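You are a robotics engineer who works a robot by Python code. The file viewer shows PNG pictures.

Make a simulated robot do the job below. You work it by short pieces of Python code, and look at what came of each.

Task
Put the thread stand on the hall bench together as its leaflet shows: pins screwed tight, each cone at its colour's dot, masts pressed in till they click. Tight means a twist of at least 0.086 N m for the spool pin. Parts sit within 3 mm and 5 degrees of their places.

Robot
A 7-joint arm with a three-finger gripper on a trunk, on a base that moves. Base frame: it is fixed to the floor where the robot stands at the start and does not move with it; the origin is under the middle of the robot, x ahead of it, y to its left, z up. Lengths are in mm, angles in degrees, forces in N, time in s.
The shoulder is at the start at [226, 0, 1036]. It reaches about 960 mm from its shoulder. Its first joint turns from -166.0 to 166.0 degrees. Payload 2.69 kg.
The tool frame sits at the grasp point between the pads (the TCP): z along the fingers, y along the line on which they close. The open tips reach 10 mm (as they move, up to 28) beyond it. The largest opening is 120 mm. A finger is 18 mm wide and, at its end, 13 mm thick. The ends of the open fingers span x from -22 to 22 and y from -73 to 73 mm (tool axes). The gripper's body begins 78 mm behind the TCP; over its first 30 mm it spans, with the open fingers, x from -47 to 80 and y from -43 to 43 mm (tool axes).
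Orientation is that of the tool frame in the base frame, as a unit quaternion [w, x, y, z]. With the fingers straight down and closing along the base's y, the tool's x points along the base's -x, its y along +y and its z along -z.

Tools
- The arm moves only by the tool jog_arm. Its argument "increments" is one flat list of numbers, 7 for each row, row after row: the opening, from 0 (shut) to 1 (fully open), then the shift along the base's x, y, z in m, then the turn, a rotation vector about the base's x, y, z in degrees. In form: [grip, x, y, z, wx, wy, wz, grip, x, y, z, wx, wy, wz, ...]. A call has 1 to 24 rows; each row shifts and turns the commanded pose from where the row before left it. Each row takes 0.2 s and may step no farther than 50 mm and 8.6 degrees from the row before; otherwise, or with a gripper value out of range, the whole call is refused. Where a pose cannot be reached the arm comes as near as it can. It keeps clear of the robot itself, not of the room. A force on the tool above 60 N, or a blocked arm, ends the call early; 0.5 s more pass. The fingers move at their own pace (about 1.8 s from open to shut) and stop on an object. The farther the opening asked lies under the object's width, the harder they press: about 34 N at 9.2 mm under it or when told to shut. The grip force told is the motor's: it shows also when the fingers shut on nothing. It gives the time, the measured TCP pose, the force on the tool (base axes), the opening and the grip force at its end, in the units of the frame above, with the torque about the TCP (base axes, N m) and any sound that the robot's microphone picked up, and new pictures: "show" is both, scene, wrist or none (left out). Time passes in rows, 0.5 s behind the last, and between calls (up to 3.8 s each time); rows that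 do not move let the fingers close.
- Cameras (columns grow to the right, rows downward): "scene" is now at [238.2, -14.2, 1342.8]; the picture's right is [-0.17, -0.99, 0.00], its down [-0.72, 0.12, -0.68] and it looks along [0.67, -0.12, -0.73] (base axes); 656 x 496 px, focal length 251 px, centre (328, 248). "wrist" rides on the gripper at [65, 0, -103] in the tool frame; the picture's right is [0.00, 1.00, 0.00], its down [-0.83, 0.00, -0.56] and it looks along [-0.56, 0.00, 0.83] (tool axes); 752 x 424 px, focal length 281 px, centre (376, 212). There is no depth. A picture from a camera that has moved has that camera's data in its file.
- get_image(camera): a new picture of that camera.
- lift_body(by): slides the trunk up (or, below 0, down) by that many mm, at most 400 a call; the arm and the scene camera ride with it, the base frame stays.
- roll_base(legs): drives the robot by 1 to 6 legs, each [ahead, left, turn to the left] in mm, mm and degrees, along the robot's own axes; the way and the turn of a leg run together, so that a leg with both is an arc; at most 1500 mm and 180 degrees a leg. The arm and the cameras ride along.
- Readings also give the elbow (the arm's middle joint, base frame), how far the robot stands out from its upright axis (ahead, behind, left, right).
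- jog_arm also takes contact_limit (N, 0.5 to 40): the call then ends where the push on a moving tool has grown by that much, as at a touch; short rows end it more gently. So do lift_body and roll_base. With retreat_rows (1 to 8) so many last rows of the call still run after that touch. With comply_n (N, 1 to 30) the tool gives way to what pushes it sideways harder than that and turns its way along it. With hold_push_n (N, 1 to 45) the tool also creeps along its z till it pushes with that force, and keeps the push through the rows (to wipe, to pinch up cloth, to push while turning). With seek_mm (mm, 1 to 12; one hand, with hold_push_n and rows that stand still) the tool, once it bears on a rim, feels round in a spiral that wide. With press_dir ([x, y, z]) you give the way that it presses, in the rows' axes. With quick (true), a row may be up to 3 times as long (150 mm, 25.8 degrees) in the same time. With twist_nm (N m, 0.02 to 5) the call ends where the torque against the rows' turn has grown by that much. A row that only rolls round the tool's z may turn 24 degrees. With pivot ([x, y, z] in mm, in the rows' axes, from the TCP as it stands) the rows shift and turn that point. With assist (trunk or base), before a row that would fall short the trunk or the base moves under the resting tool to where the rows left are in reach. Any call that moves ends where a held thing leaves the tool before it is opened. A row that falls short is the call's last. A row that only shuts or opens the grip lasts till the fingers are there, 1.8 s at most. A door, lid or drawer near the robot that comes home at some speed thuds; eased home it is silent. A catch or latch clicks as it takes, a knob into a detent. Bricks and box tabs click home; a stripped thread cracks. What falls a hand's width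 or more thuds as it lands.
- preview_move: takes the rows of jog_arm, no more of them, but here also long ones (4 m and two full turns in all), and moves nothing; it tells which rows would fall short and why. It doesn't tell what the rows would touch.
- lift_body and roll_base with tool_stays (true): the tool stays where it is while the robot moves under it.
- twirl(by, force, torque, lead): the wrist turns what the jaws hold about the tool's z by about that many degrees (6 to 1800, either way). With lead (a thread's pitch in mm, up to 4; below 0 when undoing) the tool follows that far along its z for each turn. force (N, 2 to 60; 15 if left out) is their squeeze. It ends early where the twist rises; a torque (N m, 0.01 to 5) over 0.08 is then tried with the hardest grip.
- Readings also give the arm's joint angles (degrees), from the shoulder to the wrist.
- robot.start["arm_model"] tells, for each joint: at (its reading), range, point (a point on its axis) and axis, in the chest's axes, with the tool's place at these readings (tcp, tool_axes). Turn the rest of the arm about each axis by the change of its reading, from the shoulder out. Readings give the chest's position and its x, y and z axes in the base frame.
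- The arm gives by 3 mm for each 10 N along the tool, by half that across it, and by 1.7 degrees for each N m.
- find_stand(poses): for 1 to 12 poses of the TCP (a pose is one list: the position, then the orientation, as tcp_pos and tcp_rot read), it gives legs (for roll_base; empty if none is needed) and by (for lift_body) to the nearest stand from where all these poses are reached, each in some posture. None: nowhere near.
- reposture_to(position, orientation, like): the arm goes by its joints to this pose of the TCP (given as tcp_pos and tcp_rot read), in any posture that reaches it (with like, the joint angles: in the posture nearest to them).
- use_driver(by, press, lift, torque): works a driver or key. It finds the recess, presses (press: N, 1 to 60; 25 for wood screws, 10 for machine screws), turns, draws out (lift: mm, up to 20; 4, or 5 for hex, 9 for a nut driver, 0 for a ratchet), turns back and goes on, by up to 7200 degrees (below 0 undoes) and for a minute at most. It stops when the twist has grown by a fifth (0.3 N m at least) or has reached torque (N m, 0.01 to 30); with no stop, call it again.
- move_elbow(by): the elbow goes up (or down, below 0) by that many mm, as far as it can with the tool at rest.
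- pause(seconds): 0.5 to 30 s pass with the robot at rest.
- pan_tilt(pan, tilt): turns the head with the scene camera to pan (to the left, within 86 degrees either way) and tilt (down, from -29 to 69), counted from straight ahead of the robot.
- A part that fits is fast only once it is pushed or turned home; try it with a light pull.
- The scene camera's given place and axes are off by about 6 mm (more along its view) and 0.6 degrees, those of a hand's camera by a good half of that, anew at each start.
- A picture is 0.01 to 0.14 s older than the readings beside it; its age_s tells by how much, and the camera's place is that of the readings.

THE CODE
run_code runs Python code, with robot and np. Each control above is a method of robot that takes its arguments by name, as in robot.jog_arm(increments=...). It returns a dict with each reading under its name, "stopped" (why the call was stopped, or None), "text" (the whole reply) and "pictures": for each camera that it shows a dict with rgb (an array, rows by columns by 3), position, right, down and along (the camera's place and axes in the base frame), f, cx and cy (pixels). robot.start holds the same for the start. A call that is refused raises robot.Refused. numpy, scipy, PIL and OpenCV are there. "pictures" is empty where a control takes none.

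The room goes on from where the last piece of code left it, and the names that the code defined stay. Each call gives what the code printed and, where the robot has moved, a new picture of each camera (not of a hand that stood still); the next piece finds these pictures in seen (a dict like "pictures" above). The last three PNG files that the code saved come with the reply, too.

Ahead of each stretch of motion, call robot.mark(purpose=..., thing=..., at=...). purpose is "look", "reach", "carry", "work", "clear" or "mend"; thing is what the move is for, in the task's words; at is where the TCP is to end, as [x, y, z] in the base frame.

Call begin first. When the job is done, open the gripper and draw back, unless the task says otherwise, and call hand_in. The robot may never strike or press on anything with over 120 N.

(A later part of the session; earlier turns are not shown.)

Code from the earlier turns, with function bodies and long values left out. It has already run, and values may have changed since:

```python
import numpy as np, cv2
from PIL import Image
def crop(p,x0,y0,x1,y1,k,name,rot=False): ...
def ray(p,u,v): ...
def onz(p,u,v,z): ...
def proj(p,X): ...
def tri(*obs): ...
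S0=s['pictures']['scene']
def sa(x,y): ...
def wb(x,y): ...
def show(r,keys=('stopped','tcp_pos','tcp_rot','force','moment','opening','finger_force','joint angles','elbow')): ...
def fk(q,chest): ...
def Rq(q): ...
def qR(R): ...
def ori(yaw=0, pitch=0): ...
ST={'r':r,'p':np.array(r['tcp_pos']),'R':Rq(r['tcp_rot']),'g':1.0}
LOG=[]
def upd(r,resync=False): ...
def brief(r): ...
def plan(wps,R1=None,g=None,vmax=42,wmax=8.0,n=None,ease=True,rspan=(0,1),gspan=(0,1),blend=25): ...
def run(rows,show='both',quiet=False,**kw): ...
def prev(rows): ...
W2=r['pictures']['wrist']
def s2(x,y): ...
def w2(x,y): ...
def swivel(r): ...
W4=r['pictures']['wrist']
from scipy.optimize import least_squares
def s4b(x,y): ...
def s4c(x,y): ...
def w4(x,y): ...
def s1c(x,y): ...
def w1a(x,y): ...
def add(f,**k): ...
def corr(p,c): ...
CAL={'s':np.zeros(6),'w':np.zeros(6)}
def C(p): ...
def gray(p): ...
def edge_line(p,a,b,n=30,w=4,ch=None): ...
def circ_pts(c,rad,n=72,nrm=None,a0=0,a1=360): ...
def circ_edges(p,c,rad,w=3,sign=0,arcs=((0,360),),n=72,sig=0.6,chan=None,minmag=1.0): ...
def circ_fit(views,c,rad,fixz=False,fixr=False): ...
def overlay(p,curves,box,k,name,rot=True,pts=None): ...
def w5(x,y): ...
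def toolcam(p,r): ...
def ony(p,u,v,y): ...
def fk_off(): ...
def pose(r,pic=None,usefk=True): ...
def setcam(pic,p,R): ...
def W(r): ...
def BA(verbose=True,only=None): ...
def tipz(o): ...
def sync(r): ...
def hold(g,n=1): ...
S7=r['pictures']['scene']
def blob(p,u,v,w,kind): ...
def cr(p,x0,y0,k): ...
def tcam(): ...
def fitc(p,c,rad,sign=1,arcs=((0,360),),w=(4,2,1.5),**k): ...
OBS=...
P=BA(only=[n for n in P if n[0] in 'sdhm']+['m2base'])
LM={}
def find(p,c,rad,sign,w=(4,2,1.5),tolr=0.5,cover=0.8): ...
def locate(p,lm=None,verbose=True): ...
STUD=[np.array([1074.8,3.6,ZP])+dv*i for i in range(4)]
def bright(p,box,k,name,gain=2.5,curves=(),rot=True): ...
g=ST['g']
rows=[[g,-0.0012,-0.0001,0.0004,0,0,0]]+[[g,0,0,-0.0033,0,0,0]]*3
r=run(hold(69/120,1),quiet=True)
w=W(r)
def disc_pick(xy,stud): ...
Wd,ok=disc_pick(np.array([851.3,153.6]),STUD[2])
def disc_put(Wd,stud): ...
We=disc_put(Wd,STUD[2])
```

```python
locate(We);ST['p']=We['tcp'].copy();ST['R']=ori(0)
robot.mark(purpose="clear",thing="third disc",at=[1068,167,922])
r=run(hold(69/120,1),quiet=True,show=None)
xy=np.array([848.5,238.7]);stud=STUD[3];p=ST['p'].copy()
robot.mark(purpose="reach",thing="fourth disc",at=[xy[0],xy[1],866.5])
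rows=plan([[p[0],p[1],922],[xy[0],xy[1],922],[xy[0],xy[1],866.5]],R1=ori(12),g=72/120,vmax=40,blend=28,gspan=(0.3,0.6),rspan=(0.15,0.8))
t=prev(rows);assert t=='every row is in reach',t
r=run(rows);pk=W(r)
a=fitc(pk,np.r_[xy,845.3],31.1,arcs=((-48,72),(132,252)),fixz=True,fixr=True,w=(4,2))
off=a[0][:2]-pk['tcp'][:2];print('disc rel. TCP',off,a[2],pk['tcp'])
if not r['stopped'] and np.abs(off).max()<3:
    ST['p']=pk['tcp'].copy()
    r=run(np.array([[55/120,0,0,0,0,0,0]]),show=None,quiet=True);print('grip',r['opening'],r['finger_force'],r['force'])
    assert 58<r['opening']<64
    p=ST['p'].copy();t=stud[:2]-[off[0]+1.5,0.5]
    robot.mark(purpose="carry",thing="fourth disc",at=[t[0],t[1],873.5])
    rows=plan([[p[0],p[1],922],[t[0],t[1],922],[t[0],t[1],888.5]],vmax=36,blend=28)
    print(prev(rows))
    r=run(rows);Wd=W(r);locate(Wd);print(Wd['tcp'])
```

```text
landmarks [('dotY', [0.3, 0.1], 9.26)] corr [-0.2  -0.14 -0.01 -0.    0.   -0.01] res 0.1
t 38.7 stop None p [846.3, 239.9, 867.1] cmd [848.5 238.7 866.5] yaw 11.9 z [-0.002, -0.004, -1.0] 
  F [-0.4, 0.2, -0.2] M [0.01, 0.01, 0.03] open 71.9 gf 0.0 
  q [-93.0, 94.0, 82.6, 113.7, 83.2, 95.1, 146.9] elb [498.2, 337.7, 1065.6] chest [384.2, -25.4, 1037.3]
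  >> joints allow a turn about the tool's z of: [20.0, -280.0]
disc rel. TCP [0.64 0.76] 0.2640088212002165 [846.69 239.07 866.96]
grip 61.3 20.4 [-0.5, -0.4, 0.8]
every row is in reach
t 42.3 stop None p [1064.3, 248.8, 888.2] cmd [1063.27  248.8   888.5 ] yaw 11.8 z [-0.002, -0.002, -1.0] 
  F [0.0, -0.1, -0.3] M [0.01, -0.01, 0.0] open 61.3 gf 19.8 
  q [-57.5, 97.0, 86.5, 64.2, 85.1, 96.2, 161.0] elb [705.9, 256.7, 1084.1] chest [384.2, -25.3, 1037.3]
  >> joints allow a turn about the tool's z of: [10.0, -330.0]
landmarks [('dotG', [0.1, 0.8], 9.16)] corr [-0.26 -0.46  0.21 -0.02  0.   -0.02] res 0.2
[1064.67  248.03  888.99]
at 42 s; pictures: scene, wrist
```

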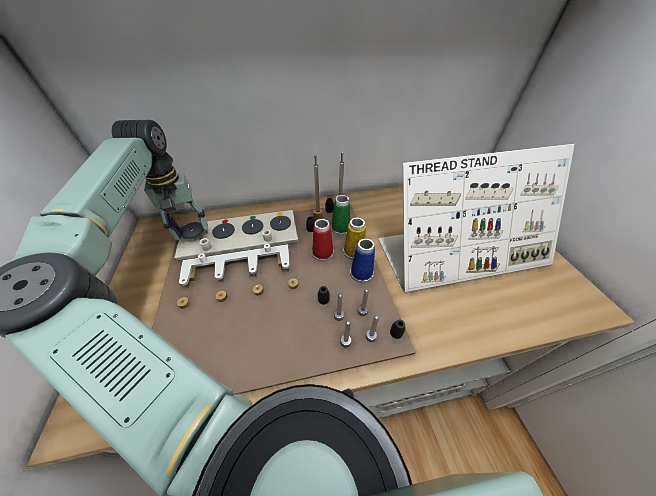

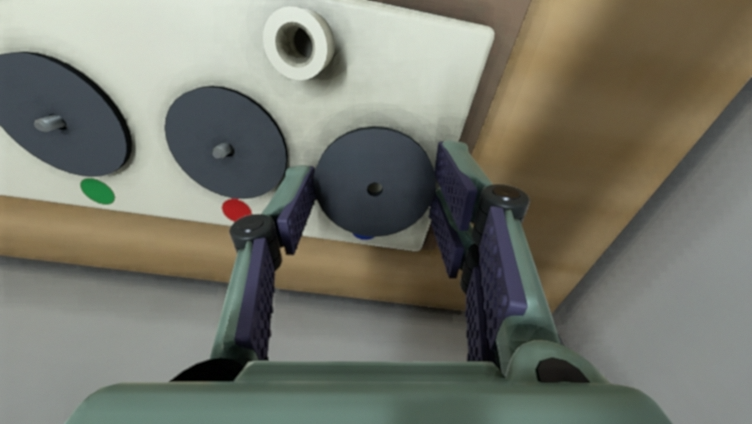

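```python
LM['sock2o']=(LM['sock2'][0],12.0,-1);LM['sock1o']=(LM['sock1'][0],12.0,-1)
def find(p,c,rad,sign,w=(4,2,1.5),tolr=0.4,cover=0.6):
    u=proj(C(p),circ_pts(c,rad,12))
    if (u<3).any() or (u[:,0]>749).any() or (u[:,1]>421).any(): return None
    try: cc,rr,e,E=fitc(p,c,rad,sign=sign,w=w,fixz=True)
    except Exception as ex_: return None
    if abs(rr-rad)>tolr or e>0.2 or len(E)<72*cover or np.linalg.norm(cc-c)>4: return None
    return cc,rr,e
Wd=W(r);locate(Wd);print(Wd['tcp'])
We=disc_put(Wd,STUD[3])
bright(We,(336,150,416,230),8,'a.png',2.0)
```

```text
landmarks [('dotG', [0.1, 0.8], 9.16), ('dotR', [0.2, 0.5], 9.01), ('sock1o', [0.2, 0.8], 11.97)] corr [-0.25 -0.67  0.07 -0.01  0.01  0.02] res 0.6
[1064.68  247.81  888.84]
outline (array([1065.31,  247.95,  867.34]), 31.1, np.float64(0.17805553551832615)) hole (array([1065.89,  248.22,  867.34]), 4.05, np.float64(0.09277394827248253)) shift [-0.48  1.08]
t 43.6 stop None p [1064.1, 250.4, 873.6] cmd [1064.2   248.89  873.6 ] yaw 11.9 z [-0.002, -0.004, -1.0] 
  F [0.4, -1.2, 0.3] M [0.02, -0.03, 0.0] open 61.3 gf 19.5 
  q [-58.0, 95.8, 87.2, 65.0, 85.7, 95.0, 160.8] elb [704.4, 258.5, 1073.9] chest [384.1, -25.4, 1037.3]
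  >> joints allow a turn about the tool's z of: [10.0, -330.0]
[1063.78  250.13  873.28]
at 44 s; pictures: scene, wrist, a.png
```

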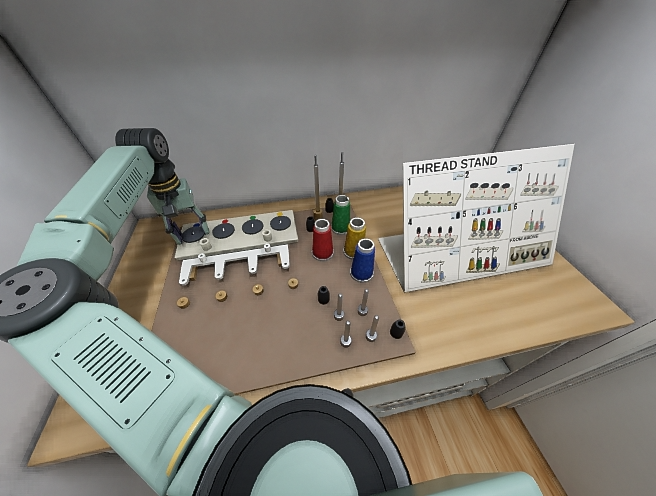

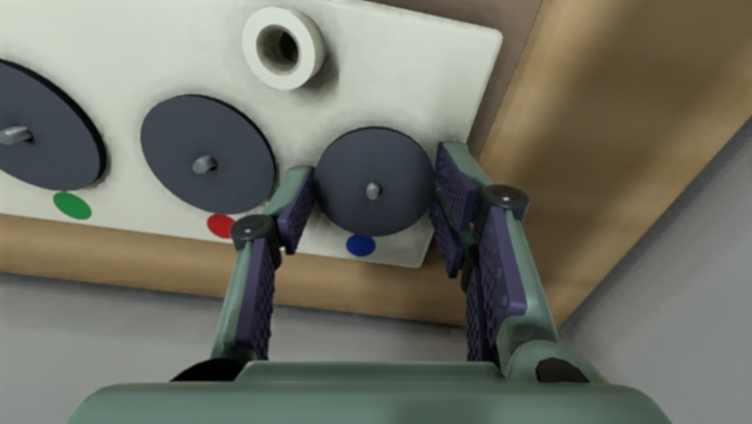

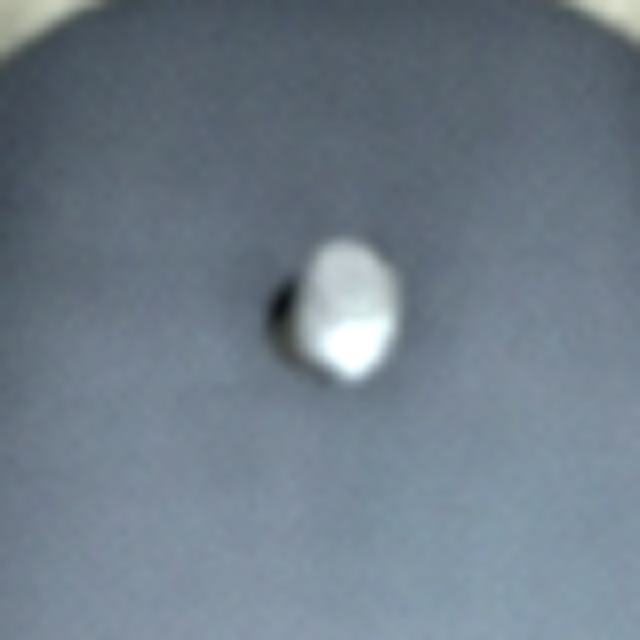

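```python
for n in('pinA','pinB'):
    overlay(W4,[circ_pts(np.r_[P[n][:2],z],10.5,36) for z in(823.3,837)]+[circ_pts(np.r_[P[n][:2],z],4,16) for z in(837,913)],(130,5,280,85) if n=='pinA' else (20,5,190,85),9,n+'.png',rot=False)
overlay(W2,[circ_pts(np.r_[P[n][:2],z],10.5,24) for z in(837,) for n in('pinA','pinB','pinC','pinD')],(355,90,470,215),9,'c.png')
```

```text
at 44 s; pictures: pinA.png, pinB.png, c.png
```

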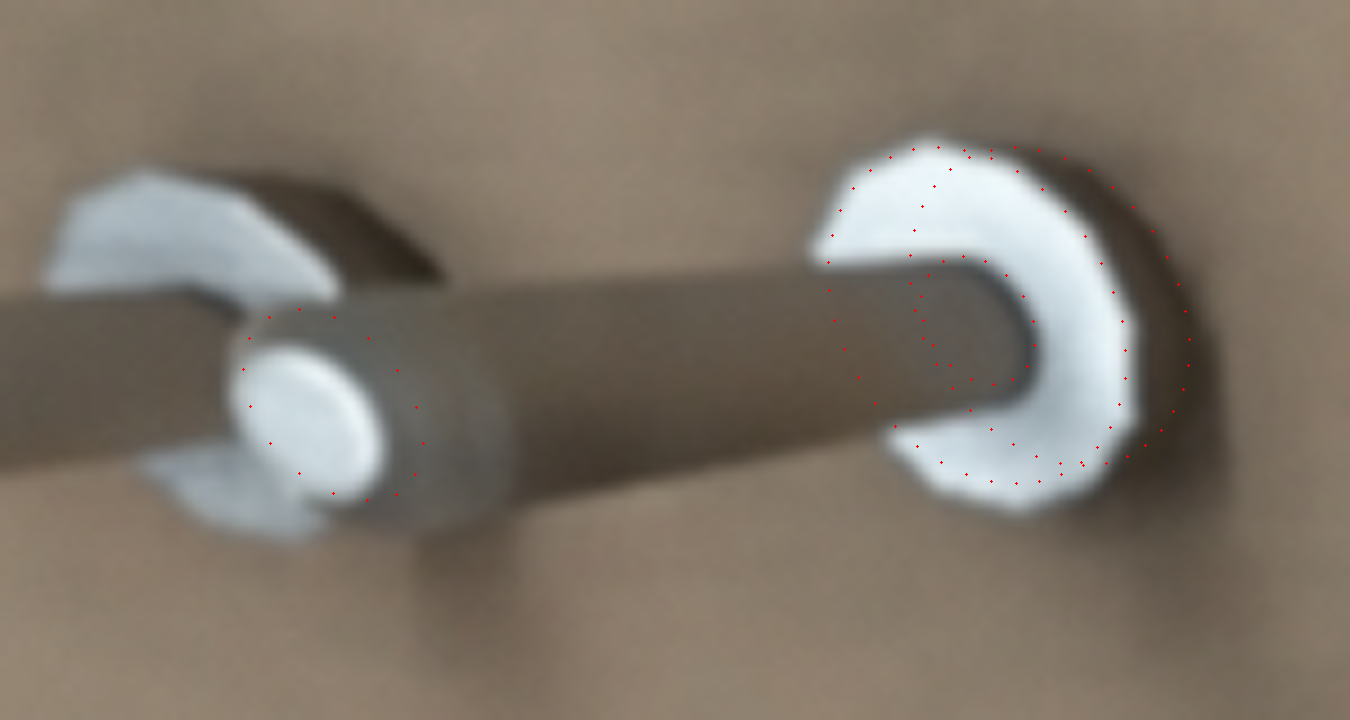

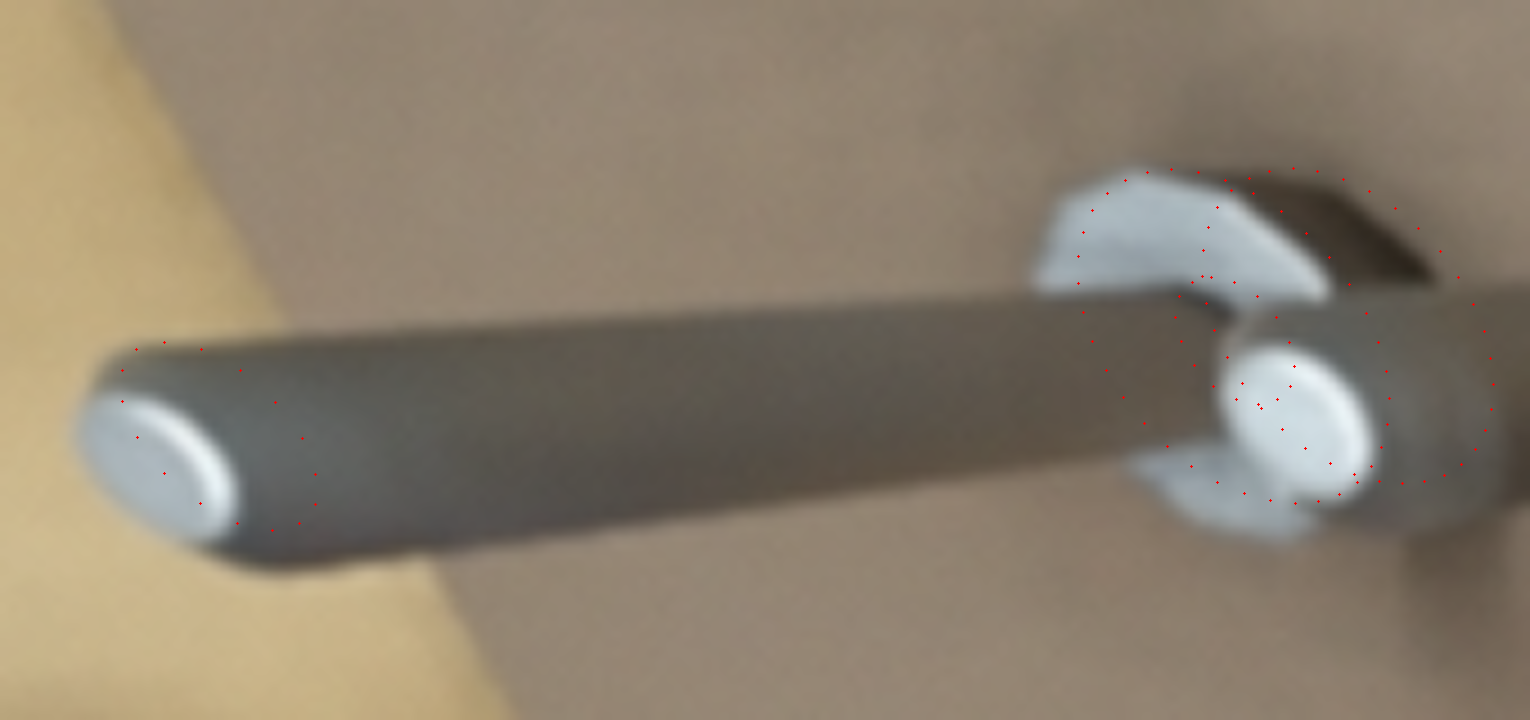

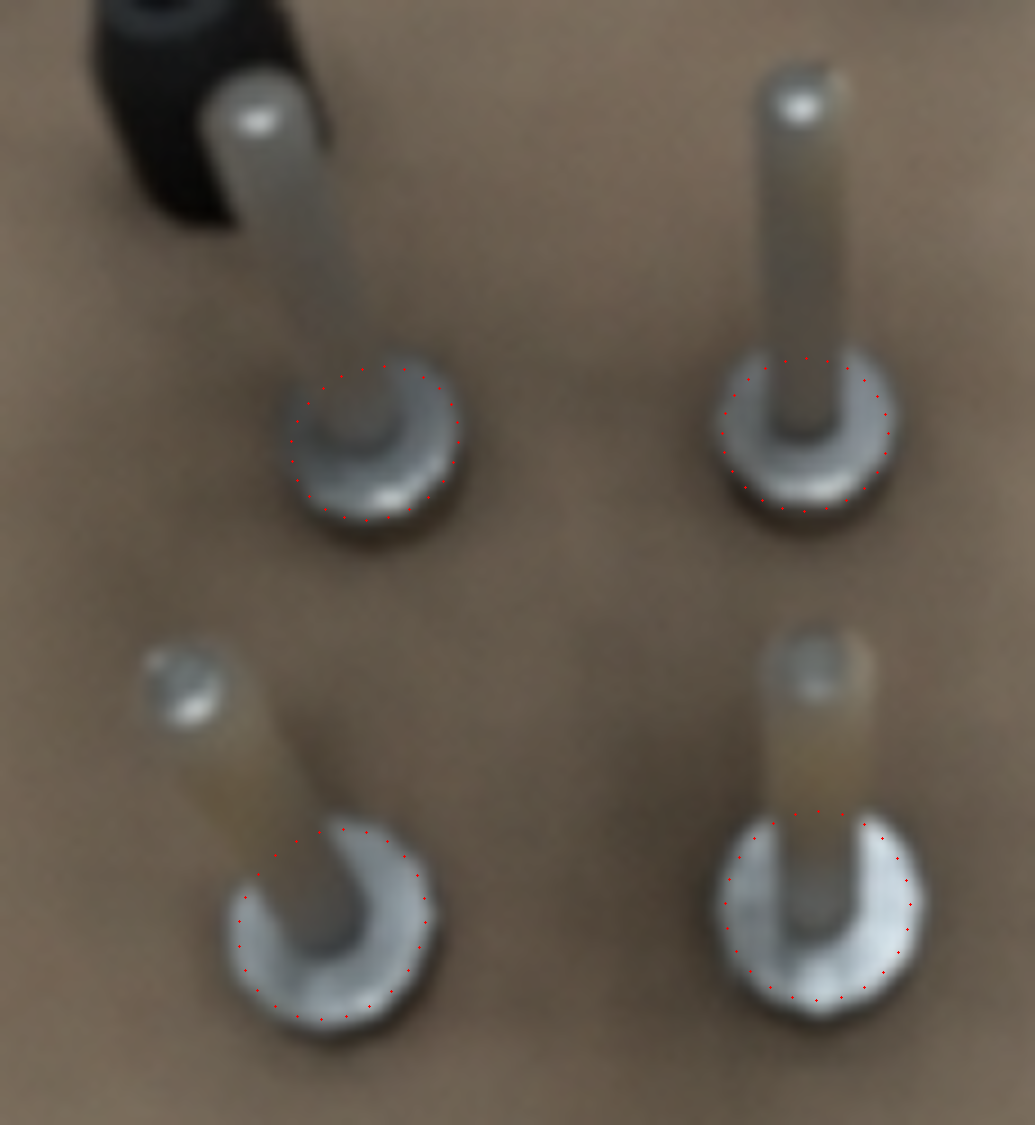

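```python
locate(We);ST['p']=We['tcp'].copy();ST['R']=ori(12)
robot.mark(purpose="clear",thing="fourth disc",at=[1064,249,925])
r=run(hold(68/120,1),quiet=True,show=None)
PINS={'A':np.array([756.8,-110.3]),'C':np.array([697.3,-111.5]),'B':np.array([758.4,-164.8]),'D':np.array([699.5,-166.9])}
xy=PINS['A'];p=ST['p'].copy()
robot.mark(purpose="reach",thing="first spool pin",at=[xy[0],xy[1],857.5])
rows=plan([[p[0],p[1],935],[xy[0]+10,xy[1]+12,968],[xy[0],xy[1],945],[xy[0],xy[1],890]],R1=ori(0),g=36/120,vmax=45,blend=30,gspan=(0.15,0.7),rspan=(0.15,0.8))
t=prev(rows);print(len(rows),t);assert t=='every row is in reach',t
r=run(rows);Wp=W(r);Sp=r['pictures']['scene'];print(Wp['tcp'])
crop(Wp,280,60,480,380,4,'a.png',True)
crop(Sp,165,195,320,275,8,'b.png')
```

```text
landmarks [('dotG', [0.1, 0.6], 9.19), ('dotR', [0.1, 0.3], 8.97), ('dotB', [0.1, 0.2], 8.98), ('sock1o', [0.2, 0.7], 11.96)] corr [-0.29 -0.47  0.22  0.02  0.03  0.05] res 1.0
15 every row is in reach
t 47.6 stop None p [756.6, -109.7, 889.4] cmd [ 756.8 -110.3  890. ] yaw -0.1 z [0.002, -0.002, -1.0] 
  F [-0.4, -0.7, 0.0] M [0.01, -0.05, 0.01] open 36.0 gf 0.0 
  q [-57.2, 106.5, 77.0, 142.3, 69.9, 84.7, 94.1] elb [697.6, 246.0, 1149.9] chest [384.1, -25.3, 1037.3]
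  >> joints allow a turn about the tool's z of: [80.0, -270.0]
[ 757.28 -109.91  889.51]
at 48 s; pictures: scene, wrist, a.png, b.png
```

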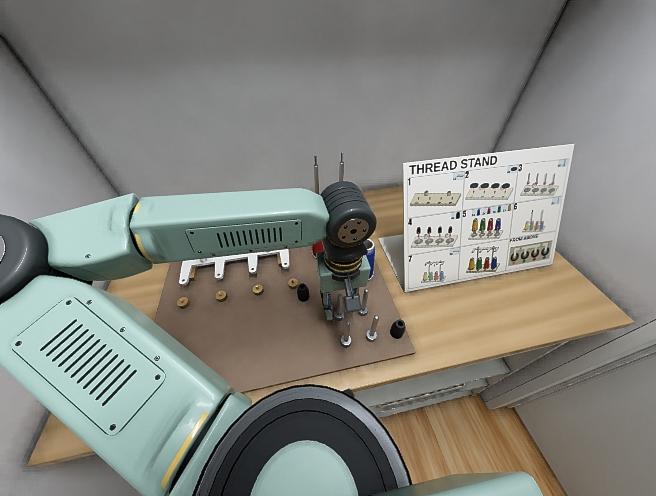

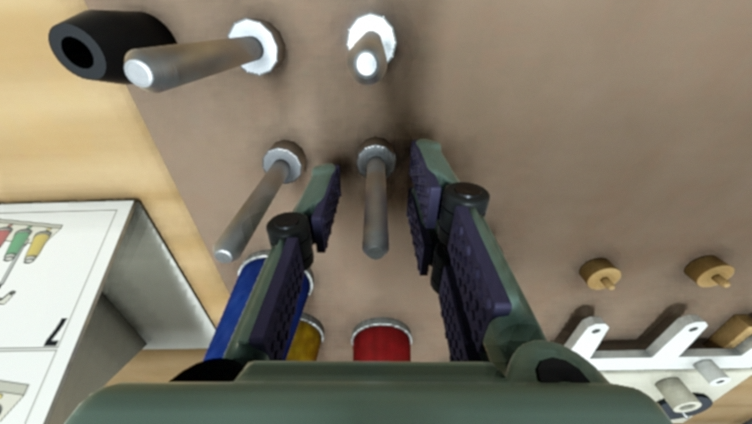

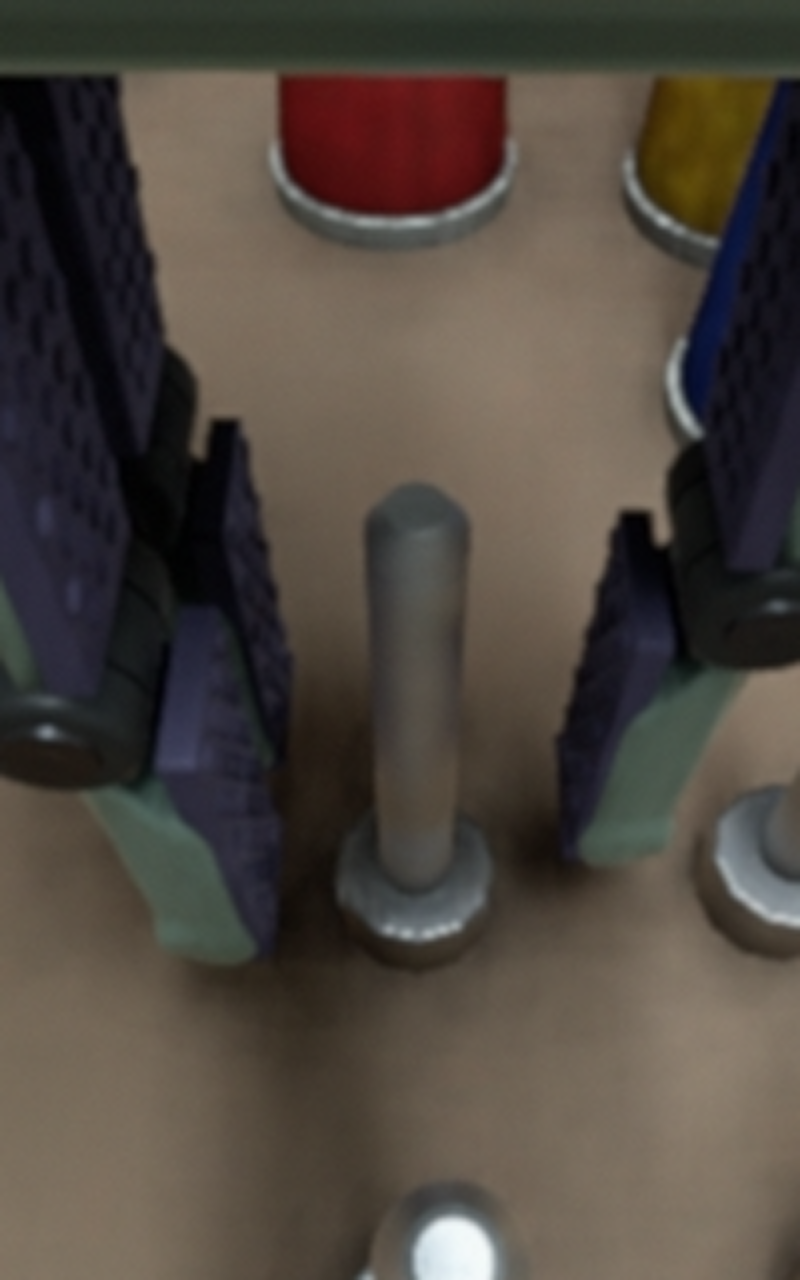

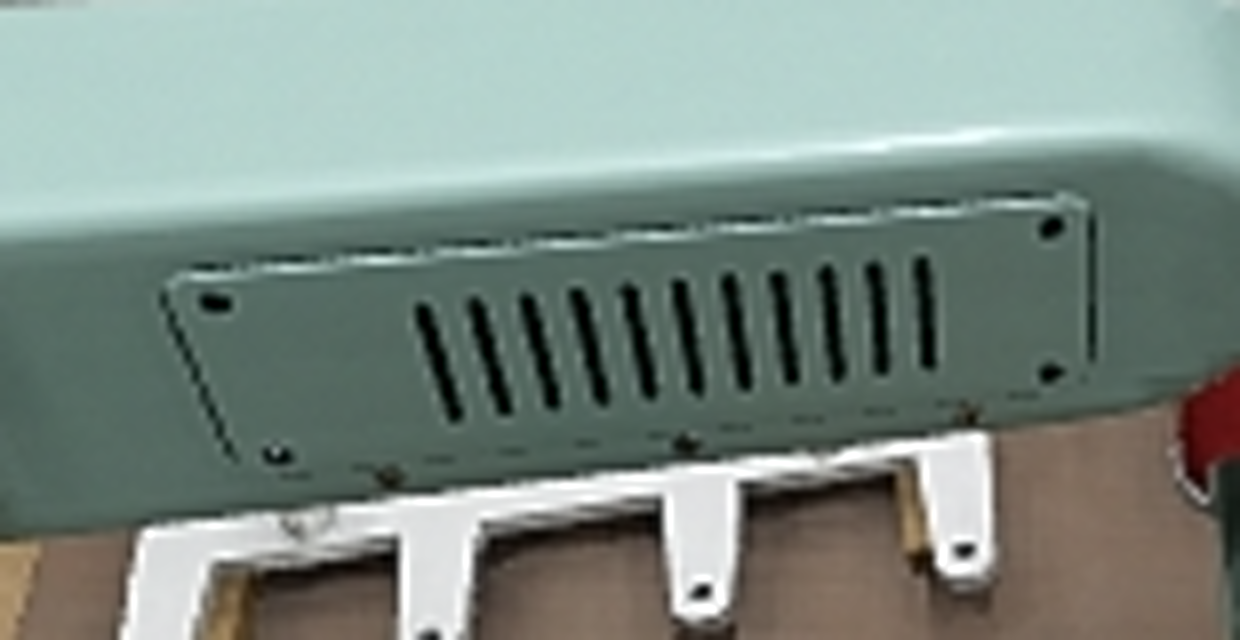

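```python
OBS=[o for o in OBS if not(o[0][:3]=='pin' and (o[1] is W2 or o[1] is W4 or o[1] is S0))]
OBS+=[('pinA',W4,130+306/9,5+425/9),('pinB',W4,20+157/9,5+466/9)]
for n,(u,v) in dict(pinB=(223,255),pinC=(366,64),pinD=(139,73.5)).items():
    c0=onz(C(Wp),u,v,915.5);a=fitc(Wp,c0,2.8,sign=-1,fixz=True,w=(3,2));print(n,a[:3]);OBS.append((n,Wp,*proj(C(Wp),a[0])))
OBS.append(('pinA',Wp,376,252.8))
a=fitc(Wp,P['h2'],5.2,fixz=True);print(a[:3]);OBS.append(('h2',Wp,*proj(C(Wp),a[0])))
OBS+=[('eye3',Wp,596,331),('eye2',Wp,692.5,328),('boss2',Wp,719,380.5)]
OBS=[o for o in OBS if not(o[1] is Wp and o[0] in('eye3','eye2'))]+[('eye4',Wp,596,331),('eye3',Wp,692.5,328)]
P=BA(only=['pinA','pinB','pinC','pinD','h2','h1'])
for n in 'ABCD':
    a=fitc(Wp,np.r_[P['pin'+n][:2],837.5],11.3,sign=-1,fixz=True,w=(3,2),arcs=((60,300),) if n in 'AC' else((-20,240),));print(n,a[:3],len(a[3]))
bright(Wp,(345,125,405,270),8,'a.png',1.6,[circ_pts(np.r_[P['pinA'][:2],837.5],11.3,24),circ_pts(np.r_[P['pinA'][:2],837.5],4.5,16),circ_pts(np.r_[P['pinA'][:2],823.3],11.3,24),circ_pts(P['pinA'],2.8,16)])
```

```text
pinB (array([ 759.75, -164.87,  915.5 ]), np.float64(2.9908377573793907), np.float64(0.15858331488936372))
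pinC (array([ 697.08, -111.47,  915.5 ]), np.float64(2.467277975736655), np.float64(0.10144613045754466))
pinD (array([ 699.18, -167.51,  915.5 ]), np.float64(3.230571307561968), np.float64(0.26779430177918584))
(array([ 698.82, -223.19,  868.96]), np.float64(5.207815135249502), np.float64(0.11431716268846248))
scene [ 4.03 -2.66 -1.75 -0.28 -0.14  0.1 ] [1.54 1.47 1.14 0.12 0.12 0.1 ]
wrist [ 1.   -3.56 -1.4  -0.34 -0.09 -0.24] [0.25 0.44 0.61 0.08 0.08 0.08] tips [ 9.68 23.  ]
rms 15.215115801035264 cam in tool [  68.74    1.   -102.18]
h1 [805.83 -83.06 869.44] [0.35 0.35 0.89]
h2 [ 699.17 -223.12  867.45] [0.55 0.46 1.  ]
pinA [ 757.13 -119.12  915.54] [0.56 0.91 1.15]
pinB [ 759.03 -170.67  912.08] [0.42 0.88 1.07]
pinC [ 712.99 -118.78  883.51] [0.59 0.62 2.26]
pinD [ 705.39 -172.07  903.32] [0.48 1.04 1.44]
out pinA 328.0 [ 496.4  -37.8 1343.5] [12.07 -2.35]
out pinB 328.0 [ 496.4  -37.8 1343.5] [7.44 0.16]
out pinA 376.0 [ 749.66  -20.07 1053.72] [-50.11   2.72]
out pinA 328.0 [ 496.9   36.3 1343.6] [12.72 -2.25]
out pinC 328.0 [ 496.9   36.3 1343.6] [-6.17  0.27]
out h2 328.0 [ 496.9   36.3 1343.6] [-0.23  3.3 ]
out boss2 376.0 [ 798.23  -14.14 1007.74] [ 0.57 -3.45]
out boss1 376.0 [ 798.23  -14.14 1007.74] [-0.41  3.52]
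out pinA 376.0 [ 692.05 -109.84  992.37] [ 4.86 -2.63]
out boss2 376.0 [ 692.05 -109.84  992.37] [-289.26   23.96]
out eye4 376.0 [ 692.05 -109.84  992.37] [-80.15   4.45]
A (array([ 756.89, -119.19,  837.5 ]), np.float64(10.733076235423633), np.float64(0.24062429818137904)) 15
B (array([ 758.59, -169.66,  837.5 ]), np.float64(10.812302303736823), np.float64(0.5125489256782609)) 13
C (array([ 712.84, -118.24,  837.5 ]), np.float64(11.249097149512183), np.float64(0.22882148028791927)) 12
D (array([ 706.75, -174.49,  837.5 ]), np.float64(13.29806793400699), np.float64(0.22844321195447997)) 14
at 48 s; pictures: a.png
```

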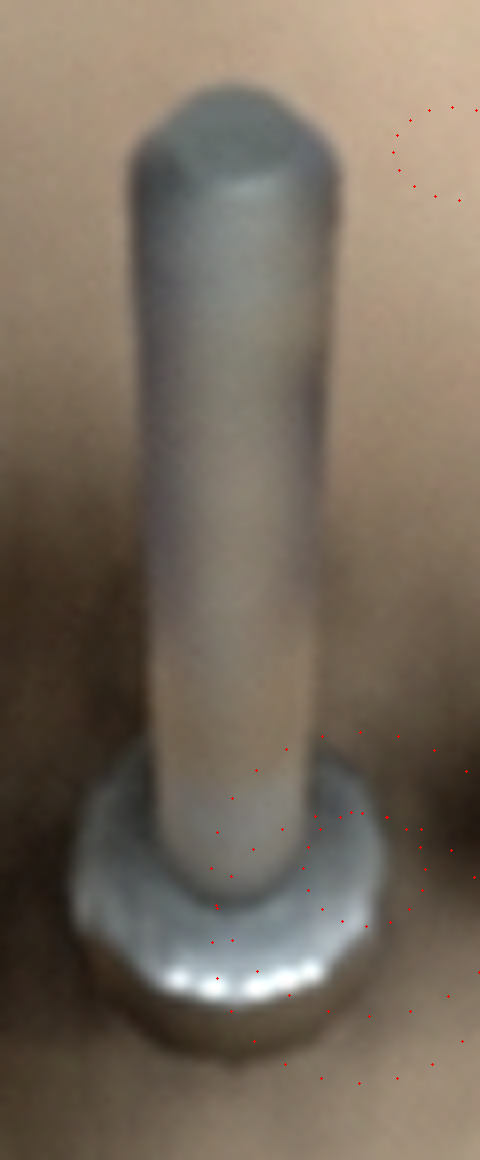

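```python
OBS=[o for o in OBS if not(o[1] is Wp and o[0] in('eye3','eye4','boss2'))]
P=BA(only=['pinA','pinB','pinC','pinD','h2','h1','dotY','sock2','sYt'])
for n in 'ABCD':
    a=fitc(Wp,np.r_[P['pin'+n][:2],837.5],11.3,sign=-1,fixz=True,w=(3,2),arcs=((60,300),) if n in 'AC' else((-20,240),));print(n,a[:3],len(a[3]))
bright(Wp,(345,125,405,270),8,'a.png',1.6,[circ_pts(np.r_[P['pinA'][:2],837.5],11.3,24),circ_pts(np.r_[P['pinA'][:2],837.5],4.5,16),circ_pts(np.r_[P['pinA'][:2],823.3],11.3,24),circ_pts(P['pinA'],2.8,16)])
```

```text
scene [ 2.41 -3.14 -2.1  -0.31 -0.03  0.13] [1.39 1.44 1.11 0.12 0.12 0.1 ]
wrist [ 0.83 -3.58 -1.39 -0.34 -0.03 -0.19] [0.24 0.43 0.61 0.08 0.08 0.08] tips [ 9.68 23.02]
rms 0.6349721954617674 cam in tool [  68.75    0.83 -102.16]
dotY [1118.67    5.21  844.13] [0.9  0.33 1.15]
h1 [805.94 -82.7  869.47] [0.34 0.32 0.89]
h2 [ 699.01 -223.09  869.21] [0.39 0.41 0.9 ]
pinA [ 756.41 -109.15  917.37] [0.34 0.35 0.86]
pinB [ 758.24 -163.69  917.27] [0.39 0.53 0.9 ]
pinC [ 697.01 -111.52  917.01] [0.41 0.36 1.68]
pinD [ 699.06 -166.33  917.11] [0.4  0.88 1.37]
sYt [1074.61    3.56  857.23] [0.57 0.31 0.97]
sock2 [1017.34   42.04  867.9 ] [0.35 0.29 0.84]
out boss1 376.0 [ 798.23  -14.14 1007.74] [-0.38  3.36]
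out boss2 376.0 [792.22 -15.85 963.66] [-0.11  3.41]
A (array([ 758.25, -109.09,  837.5 ]), np.float64(11.333396112612578), np.float64(0.17093697280495568)) 48
B (array([ 759.86, -164.92,  837.5 ]), np.float64(10.832083479549757), np.float64(0.18839623869941613)) 49
C (array([ 697.32, -111.57,  837.5 ]), np.float64(11.196747668673236), np.float64(0.22796720760567216)) 46
D (array([ 699.28, -167.51,  837.5 ]), np.float64(11.06558936283759), np.float64(0.1605671716138698)) 52
at 48 s; pictures: a.png
```

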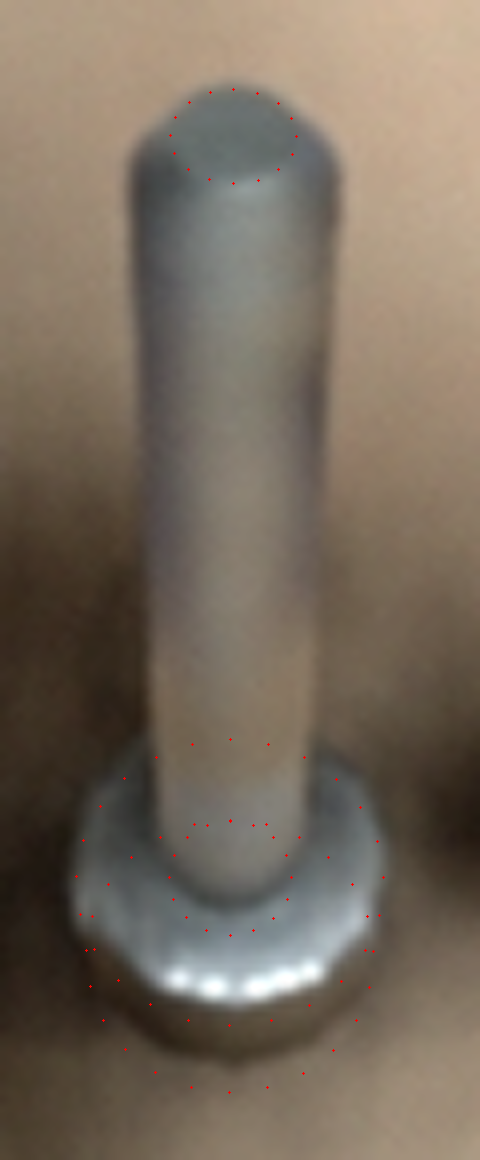

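```python
ST['p']=Wp['tcp'].copy();ST['R']=ori(0)
r=run(plan([[757.5,-109.4,858]],n=4),contact_limit=5);Wq=W(r);print(Wq['tcp'])
for z in(837.5,839,840.5):
    a=fitc(Wq,[757.4,-109.1,z],11.3,sign=-1,fixz=True,w=(3,2),arcs=((60,300),));print(z,a[:3],len(a[3]))
bright(Wq,(320,125,430,320),6,'a.png',1.6)
```

```text
t 49.5 stop None p [757.3, -110.8, 859.4] cmd [ 757.5 -109.4  858. ] yaw -0.1 z [0.002, -0.002, -1.0] 
  F [-1.5, 0.6, 0.4] M [0.0, 0.02, 0.03] open 36.0 gf 0.1 
  q [-56.5, 105.5, 82.9, 143.7, 75.3, 81.6, 93.0] elb [703.8, 245.2, 1136.0] chest [384.2, -25.4, 1037.4]
  >> joints allow a turn about the tool's z of: [80.0, -270.0]
[ 757.49 -110.32  858.94]
837.5 (array([ 759.54, -109.86,  837.5 ]), np.float64(11.706290224990386), np.float64(0.25690959725550055)) 47
839 (array([ 758.7 , -109.85,  839.  ]), np.float64(11.581135674715023), np.float64(0.2446512880485582)) 47
840.5 (array([ 757.84, -109.85,  840.5 ]), np.float64(11.437880850758486), np.float64(0.2271123486781605)) 47
at 50 s; pictures: scene, wrist, a.png
```

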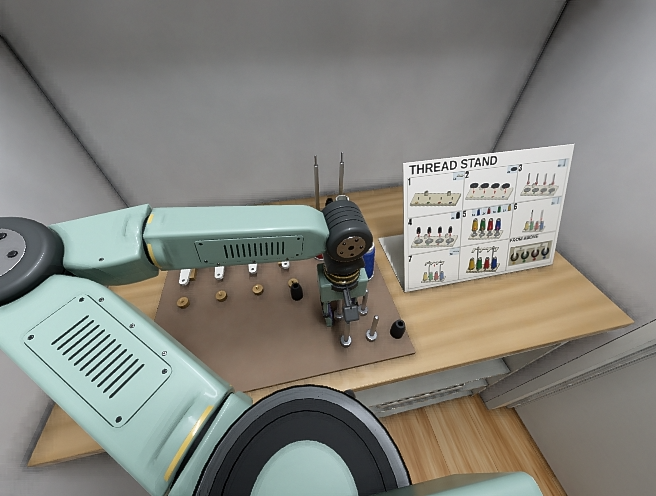

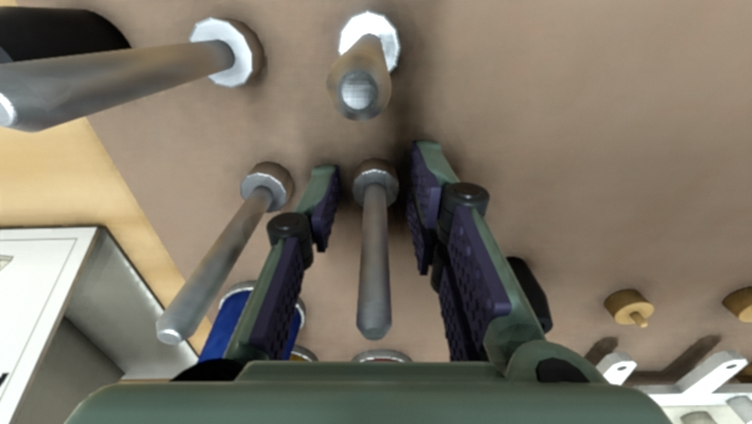

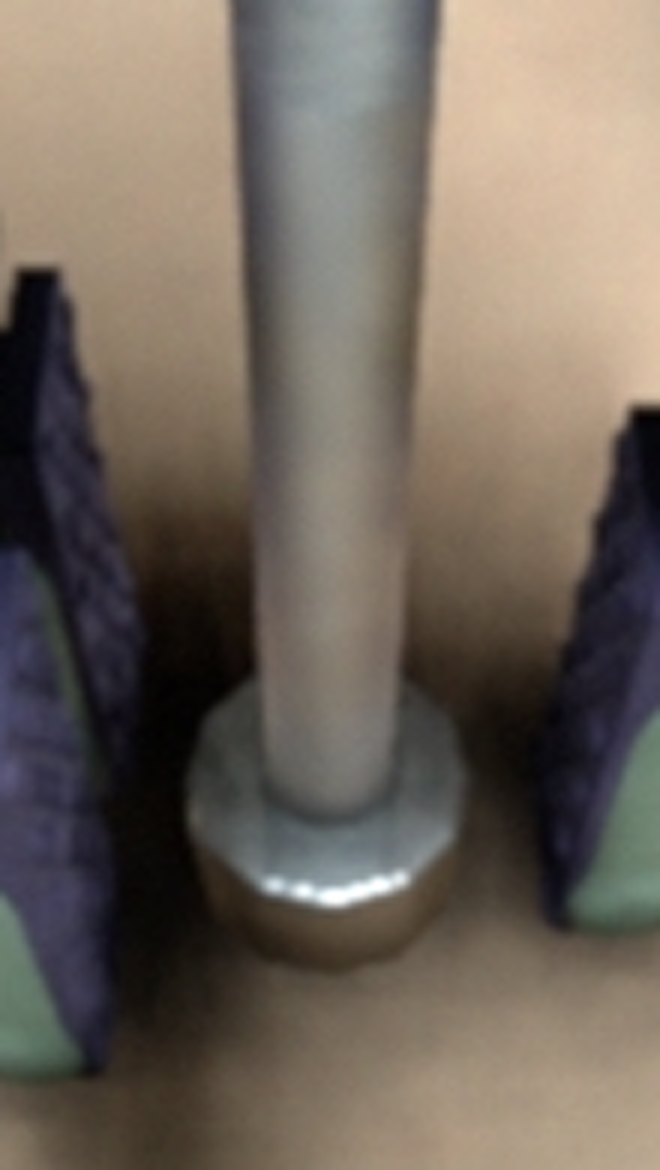

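```python
ob=[]
def cen(p,c,rad,sign,arcs=((0,360),),w=(4,2)):
    a=fitc(p,c,rad,sign=sign,fixz=True,w=w,arcs=arcs);return proj(C(p),a[0]),a[1],a[2]
G={'A':(757.5,-109.4),'B':(759,-164.6),'C':(697.2,-111.6),'D':(699.2,-167.3)}
for p in (Wp,Wq,W4):
    for n,xy in G.items():
        if p is W4 and n in 'BCD': continue
        arcs=((60,300),) if n=='A' else ((45,315),) if n=='C' else ((-20,235),)
        if p is W4: arcs=((-40,220),)
        u,rr,e=cen(p,np.r_[xy,839.5],11.3,-1,arcs);ob.append((p,n,0,u));print(n,'nut',u,rr,e)
ob+=[(Wp,'A',1,np.array([376,253.2])),(W4,'A',1,np.array([130+306/9,5+425/9])),(W4,'B',1,np.array([20+157/9,5+466/9]))]
for p,n,uv in((Wp,'B',(223,255)),(Wp,'C',(366,64)),(Wp,'D',(139,73.5)),(Wq,'C',(359,90)),(Wq,'B',(169,337))):
    u,rr,e=cen(p,onz(C(p),*uv,917),2.8,-1,w=(3,2));ob.append((p,n,1,u));print(n,'tip',u,rr,e)
ob.append((Wq,'A',1,np.array([374.3,333.0])))
def res(x):
    out=[]
    for p,n,k,u in ob:
        j=[Wp is p,Wq is p,W4 is p].index(True);e=x[10+6*j:16+6*j]
        q=corr(p,CAL['w']+e);i='ABCD'.index(n)
        out+=list((proj(q,[x[2+2*i],x[3+2*i],x[k]])-u)/0.5)
    return np.r_[out,x[10:]/np.tile([.45,.45,.45,.1,.1,.1],3)]
f=least_squares(res,np.r_[839,917,np.ravel(list(G.values())),np.zeros(18)],loss='soft_l1')
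print(f.x[:10],f.x[10:].reshape(3,6),f.fun[:-18].reshape(-1,2))
q=corr(Wq,CAL['w']+f.x[16:22]);dq=q['position']-C(Wq)['position'];print('pin rel TCP',f.x[2:4]-(Wq['tcp']+dq)[:2],dq)
bright(Wq,(345,300,405,350),12,'a.png',1.6)
```

```text
A nut [376.32 163.22] 11.18215969932497 0.19160928374025066
B nut [282.67 165.44] 10.683589802880782 0.19943762606423507
C nut [371.39  43.55] 11.0456981913021 0.21954668206536165
D nut [253.6   48.11] 10.925534942496 0.16246263985794115
A nut [375.5  190.58] 11.519146948520227 0.22175297385763604
B nut [264.18 192.46] 10.766736845194606 0.2003281851180367
C nut [368.94  49.21] 11.054186887095707 0.2469624172861413
D nut [221.96  54.39] 11.101295200993597 0.24548887469978625
A nut [238.68  41.89] 11.078085990859952 0.15234880770881765
B tip [223.9  255.78] 2.9216106707975453 0.16502575720547613
C tip [366.49  64.43] 2.4166294655180582 0.10357649723437422
D tip [138.42  73.53] 3.163433242684146 0.2384213151816042
C tip [357.56  92.69] 2.3123135194984816 0.15380864969623362
B tip [170.93 337.97] 3.6585476434013713 0.4068022120228108
[ 840.81  917.18  756.89 -109.32  758.67 -164.06  697.02 -111.71  699.03 -166.68] [[-0.21  0.24 -0.21  0.02 -0.01 -0.02]
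 [ 0.38 -0.29  0.12  0.02  0.09  0.04]
 [-0.1   0.04  0.08  0.   -0.03 -0.01]] [[ 0.05 -0.03]
 [ 0.16  0.55]
 [ 0.29 -0.67]
 [-0.21 -0.35]
 [-0.27 -1.32]
 [ 0.37  0.66]
 [ 0.17 -0.58]
 [ 0.17  0.75]
 [-0.72 -0.04]
 [-0.12 -0.35]
 [ 0.22  0.37]
 [ 0.07 -0.3 ]
 [ 0.2   0.75]
 [-0.3   0.49]
 [-0.   -0.23]
 [ 0.02  0.12]
 [-0.51 -2.44]
 [ 0.33  0.75]]
pin rel TCP [-0.43  0.62] [-0.18  0.38 -0.26]
at 50 s; pictures: a.png
```

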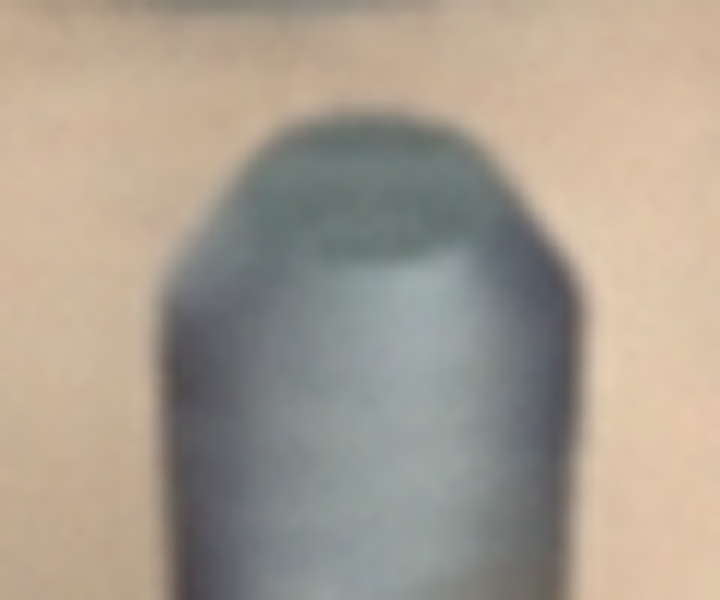

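```python
PINS={n:f.x[2+2*i:4+2*i].copy() for i,n in enumerate('ABCD')}
ST['p']=Wq['tcp'].copy();ST['R']=ori(0)
r=run([[ST['g'],-0.0003,0.0003,0,0,0,0],[14/120,0,0,0,0,0,0]],show='wrist');Wg=W(r)
assert 17<r['opening']<24
p=ST['p'].copy();t=STUD[3]
robot.mark(purpose="carry",thing="first spool pin",at=[t[0],t[1],885])
rows=plan([[p[0],p[1],930],[t[0],t[1],935],[t[0],t[1],898]],R1=np.array([0,0,272.]),vmax=36,wmax=19,blend=28,rspan=(0.14,0.92))
print(len(rows))
def prevL(rows): return robot.preview_move(increments=[float(x) for x in np.array(rows)[:24].ravel()])['text']
tt=prevL(rows);print(tt)
if tt=='every row is in reach':
    r=run(rows,quick=True);Wd=W(r);print(Wd['tcp']);locate(Wd);print(Wd['tcp'])
    bright(Wd,(320,125,430,350),5,'a.png',1.3)
```

```text
t 50.4 stop None p [757.2, -110.8, 859.3] cmd [ 757.19 -110.02  858.94] yaw -0.1 z [0.002, -0.002, -1.0] 
  F [0.1, -0.5, 0.1] M [0.0, -0.02, 0.04] open 22.4 gf 25.1 
  q [-56.5, 105.5, 82.9, 143.7, 75.3, 81.6, 93.0] elb [703.8, 245.2, 1136.0] chest [384.2, -25.4, 1037.4]
  >> joints allow a turn about the tool's z of: [80.0, -270.0]
21
every row is in reach
t 55.0 stop None p [1067.0, 249.7, 897.5] cmd [1065.41  249.3   898.  ] yaw -88.1 z [0.0, -0.003, -1.0] 
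  F [0.0, -0.1, 0.3] M [0.0, 0.01, -0.03] open 22.4 gf 24.8 
  q [-56.5, 106.5, 101.1, 63.3, 70.2, 88.0, -96.8] elb [704.5, 246.1, 1133.0] chest [384.0, -23.8, 1038.5]
  >> joints allow a turn about the tool's z of: [270.0, -80.0]
[1066.27  249.37  896.22]
landmarks [('dotG', [-0.8, 0.4], 8.75), ('dotB', [-0.5, -0.3], 9.03), ('sock1o', [-0.1, 0.5], 12.06)] corr [ 0.39  0.29  0.51 -0.    0.02  0.06] res 0.9
[1066.66  249.65  896.73]
at 55 s; pictures: scene, wrist, a.png
```

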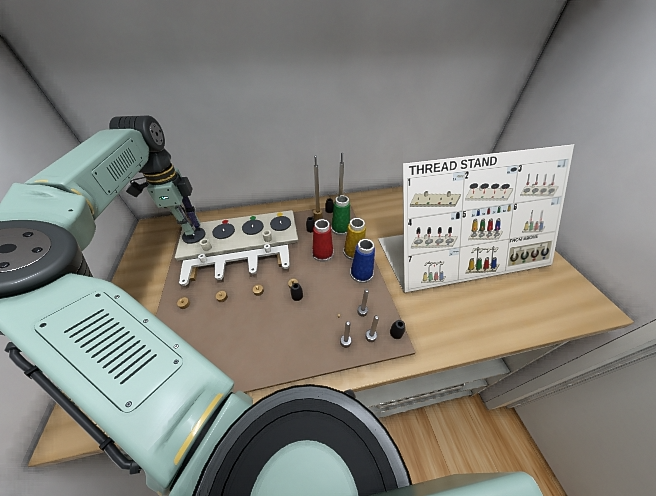

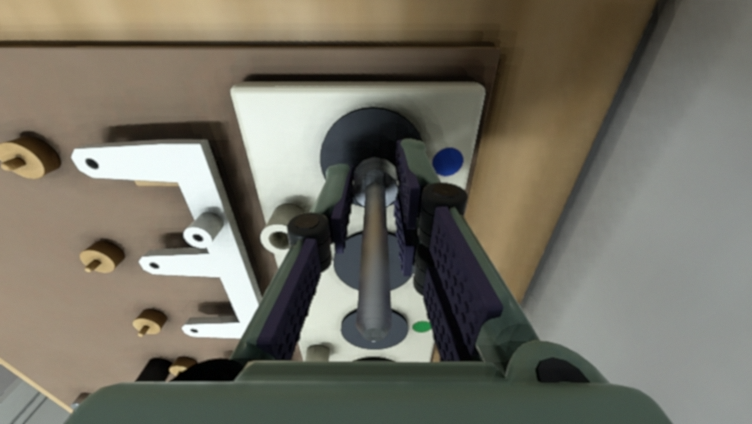

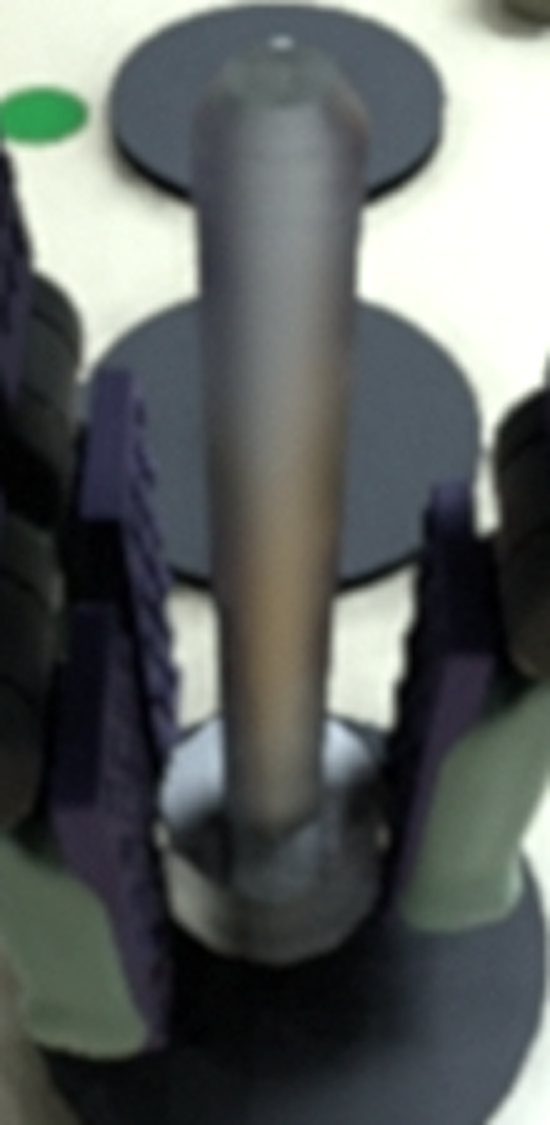

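```python
Sd=r['pictures']['scene']
ims=[cv2.resize(p['rgb'][255:335,260:380],None,fx=6,fy=6,interpolation=cv2.INTER_CUBIC) for p in (S7,Sp,Sd)]
Image.fromarray(np.vstack(ims)).save('a.png')
crop(Wp,400,150,620,380,5,'b.png',True)
crop(Wq,440,200,700,400,5,'c.png',True)
for L in LOG[-7:]: print([l for l in L['text'].split('\n') if l.split(':')[0] in('clock','tcp_pos','elbow') or 'sound' in l or 'heard' in l])
print(LOG[-4]['text'])
```

```text
['clock: 42.3', 'tcp_pos: [1064.3, 248.8, 888.2]', 'elbow: [705.9, 256.7, 1084.1]']
['clock: 43.6', 'tcp_pos: [1064.1, 250.4, 873.6]', 'elbow: [704.4, 258.5, 1073.9]']
['clock: 44.1', 'tcp_pos: [1064.1, 250.4, 873.5]', 'elbow: [704.4, 258.5, 1073.9]']
['clock: 47.6', 'tcp_pos: [756.6, -109.7, 889.4]', 'elbow: [697.6, 246.0, 1149.9]']
['clock: 49.5', 'tcp_pos: [757.3, -110.8, 859.4]', 'elbow: [703.8, 245.2, 1136.0]']
['clock: 50.4', 'tcp_pos: [757.2, -110.8, 859.3]', 'elbow: [703.8, 245.2, 1136.0]']
['clock: 55.0', 'tcp_pos: [1067.0, 249.7, 897.5]', 'elbow: [704.5, 246.1, 1133.0]']
clock: 47.6
tcp_pos: [756.6, -109.7, 889.4]
tcp_rot: [0.001, 0.001, 1.0, -0.001]
force: [-0.4, -0.7, 0.0]
moment: [0.01, -0.05, 0.01]
opening: 36.0
finger_force: 0.0
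joint angles: [-57.2, 106.5, 77.0, 142.3, 69.9, 84.7, 94.1]
elbow: [697.6, 246.0, 1149.9]
joints allow a turn about the tool's z of: [80.0, -270.0]
trunk travel left (down, up): [-614.0, -1.0]
robot x, y, heading: [262.6, -23.8, -0.2]
stands out: [546.0, 306.0, 337.0, 306.0]
chest position: [384.1, -25.3, 1037.3]
chest axes: [[1.0, 0.0001, 0.0001], [-0.0001, 1.0, 0.0], [-0.0001, 0.0, 1.0]]
head pan, tilt: [-9.8, 47.2]
at 55 s; pictures: a.png, b.png, c.png
```

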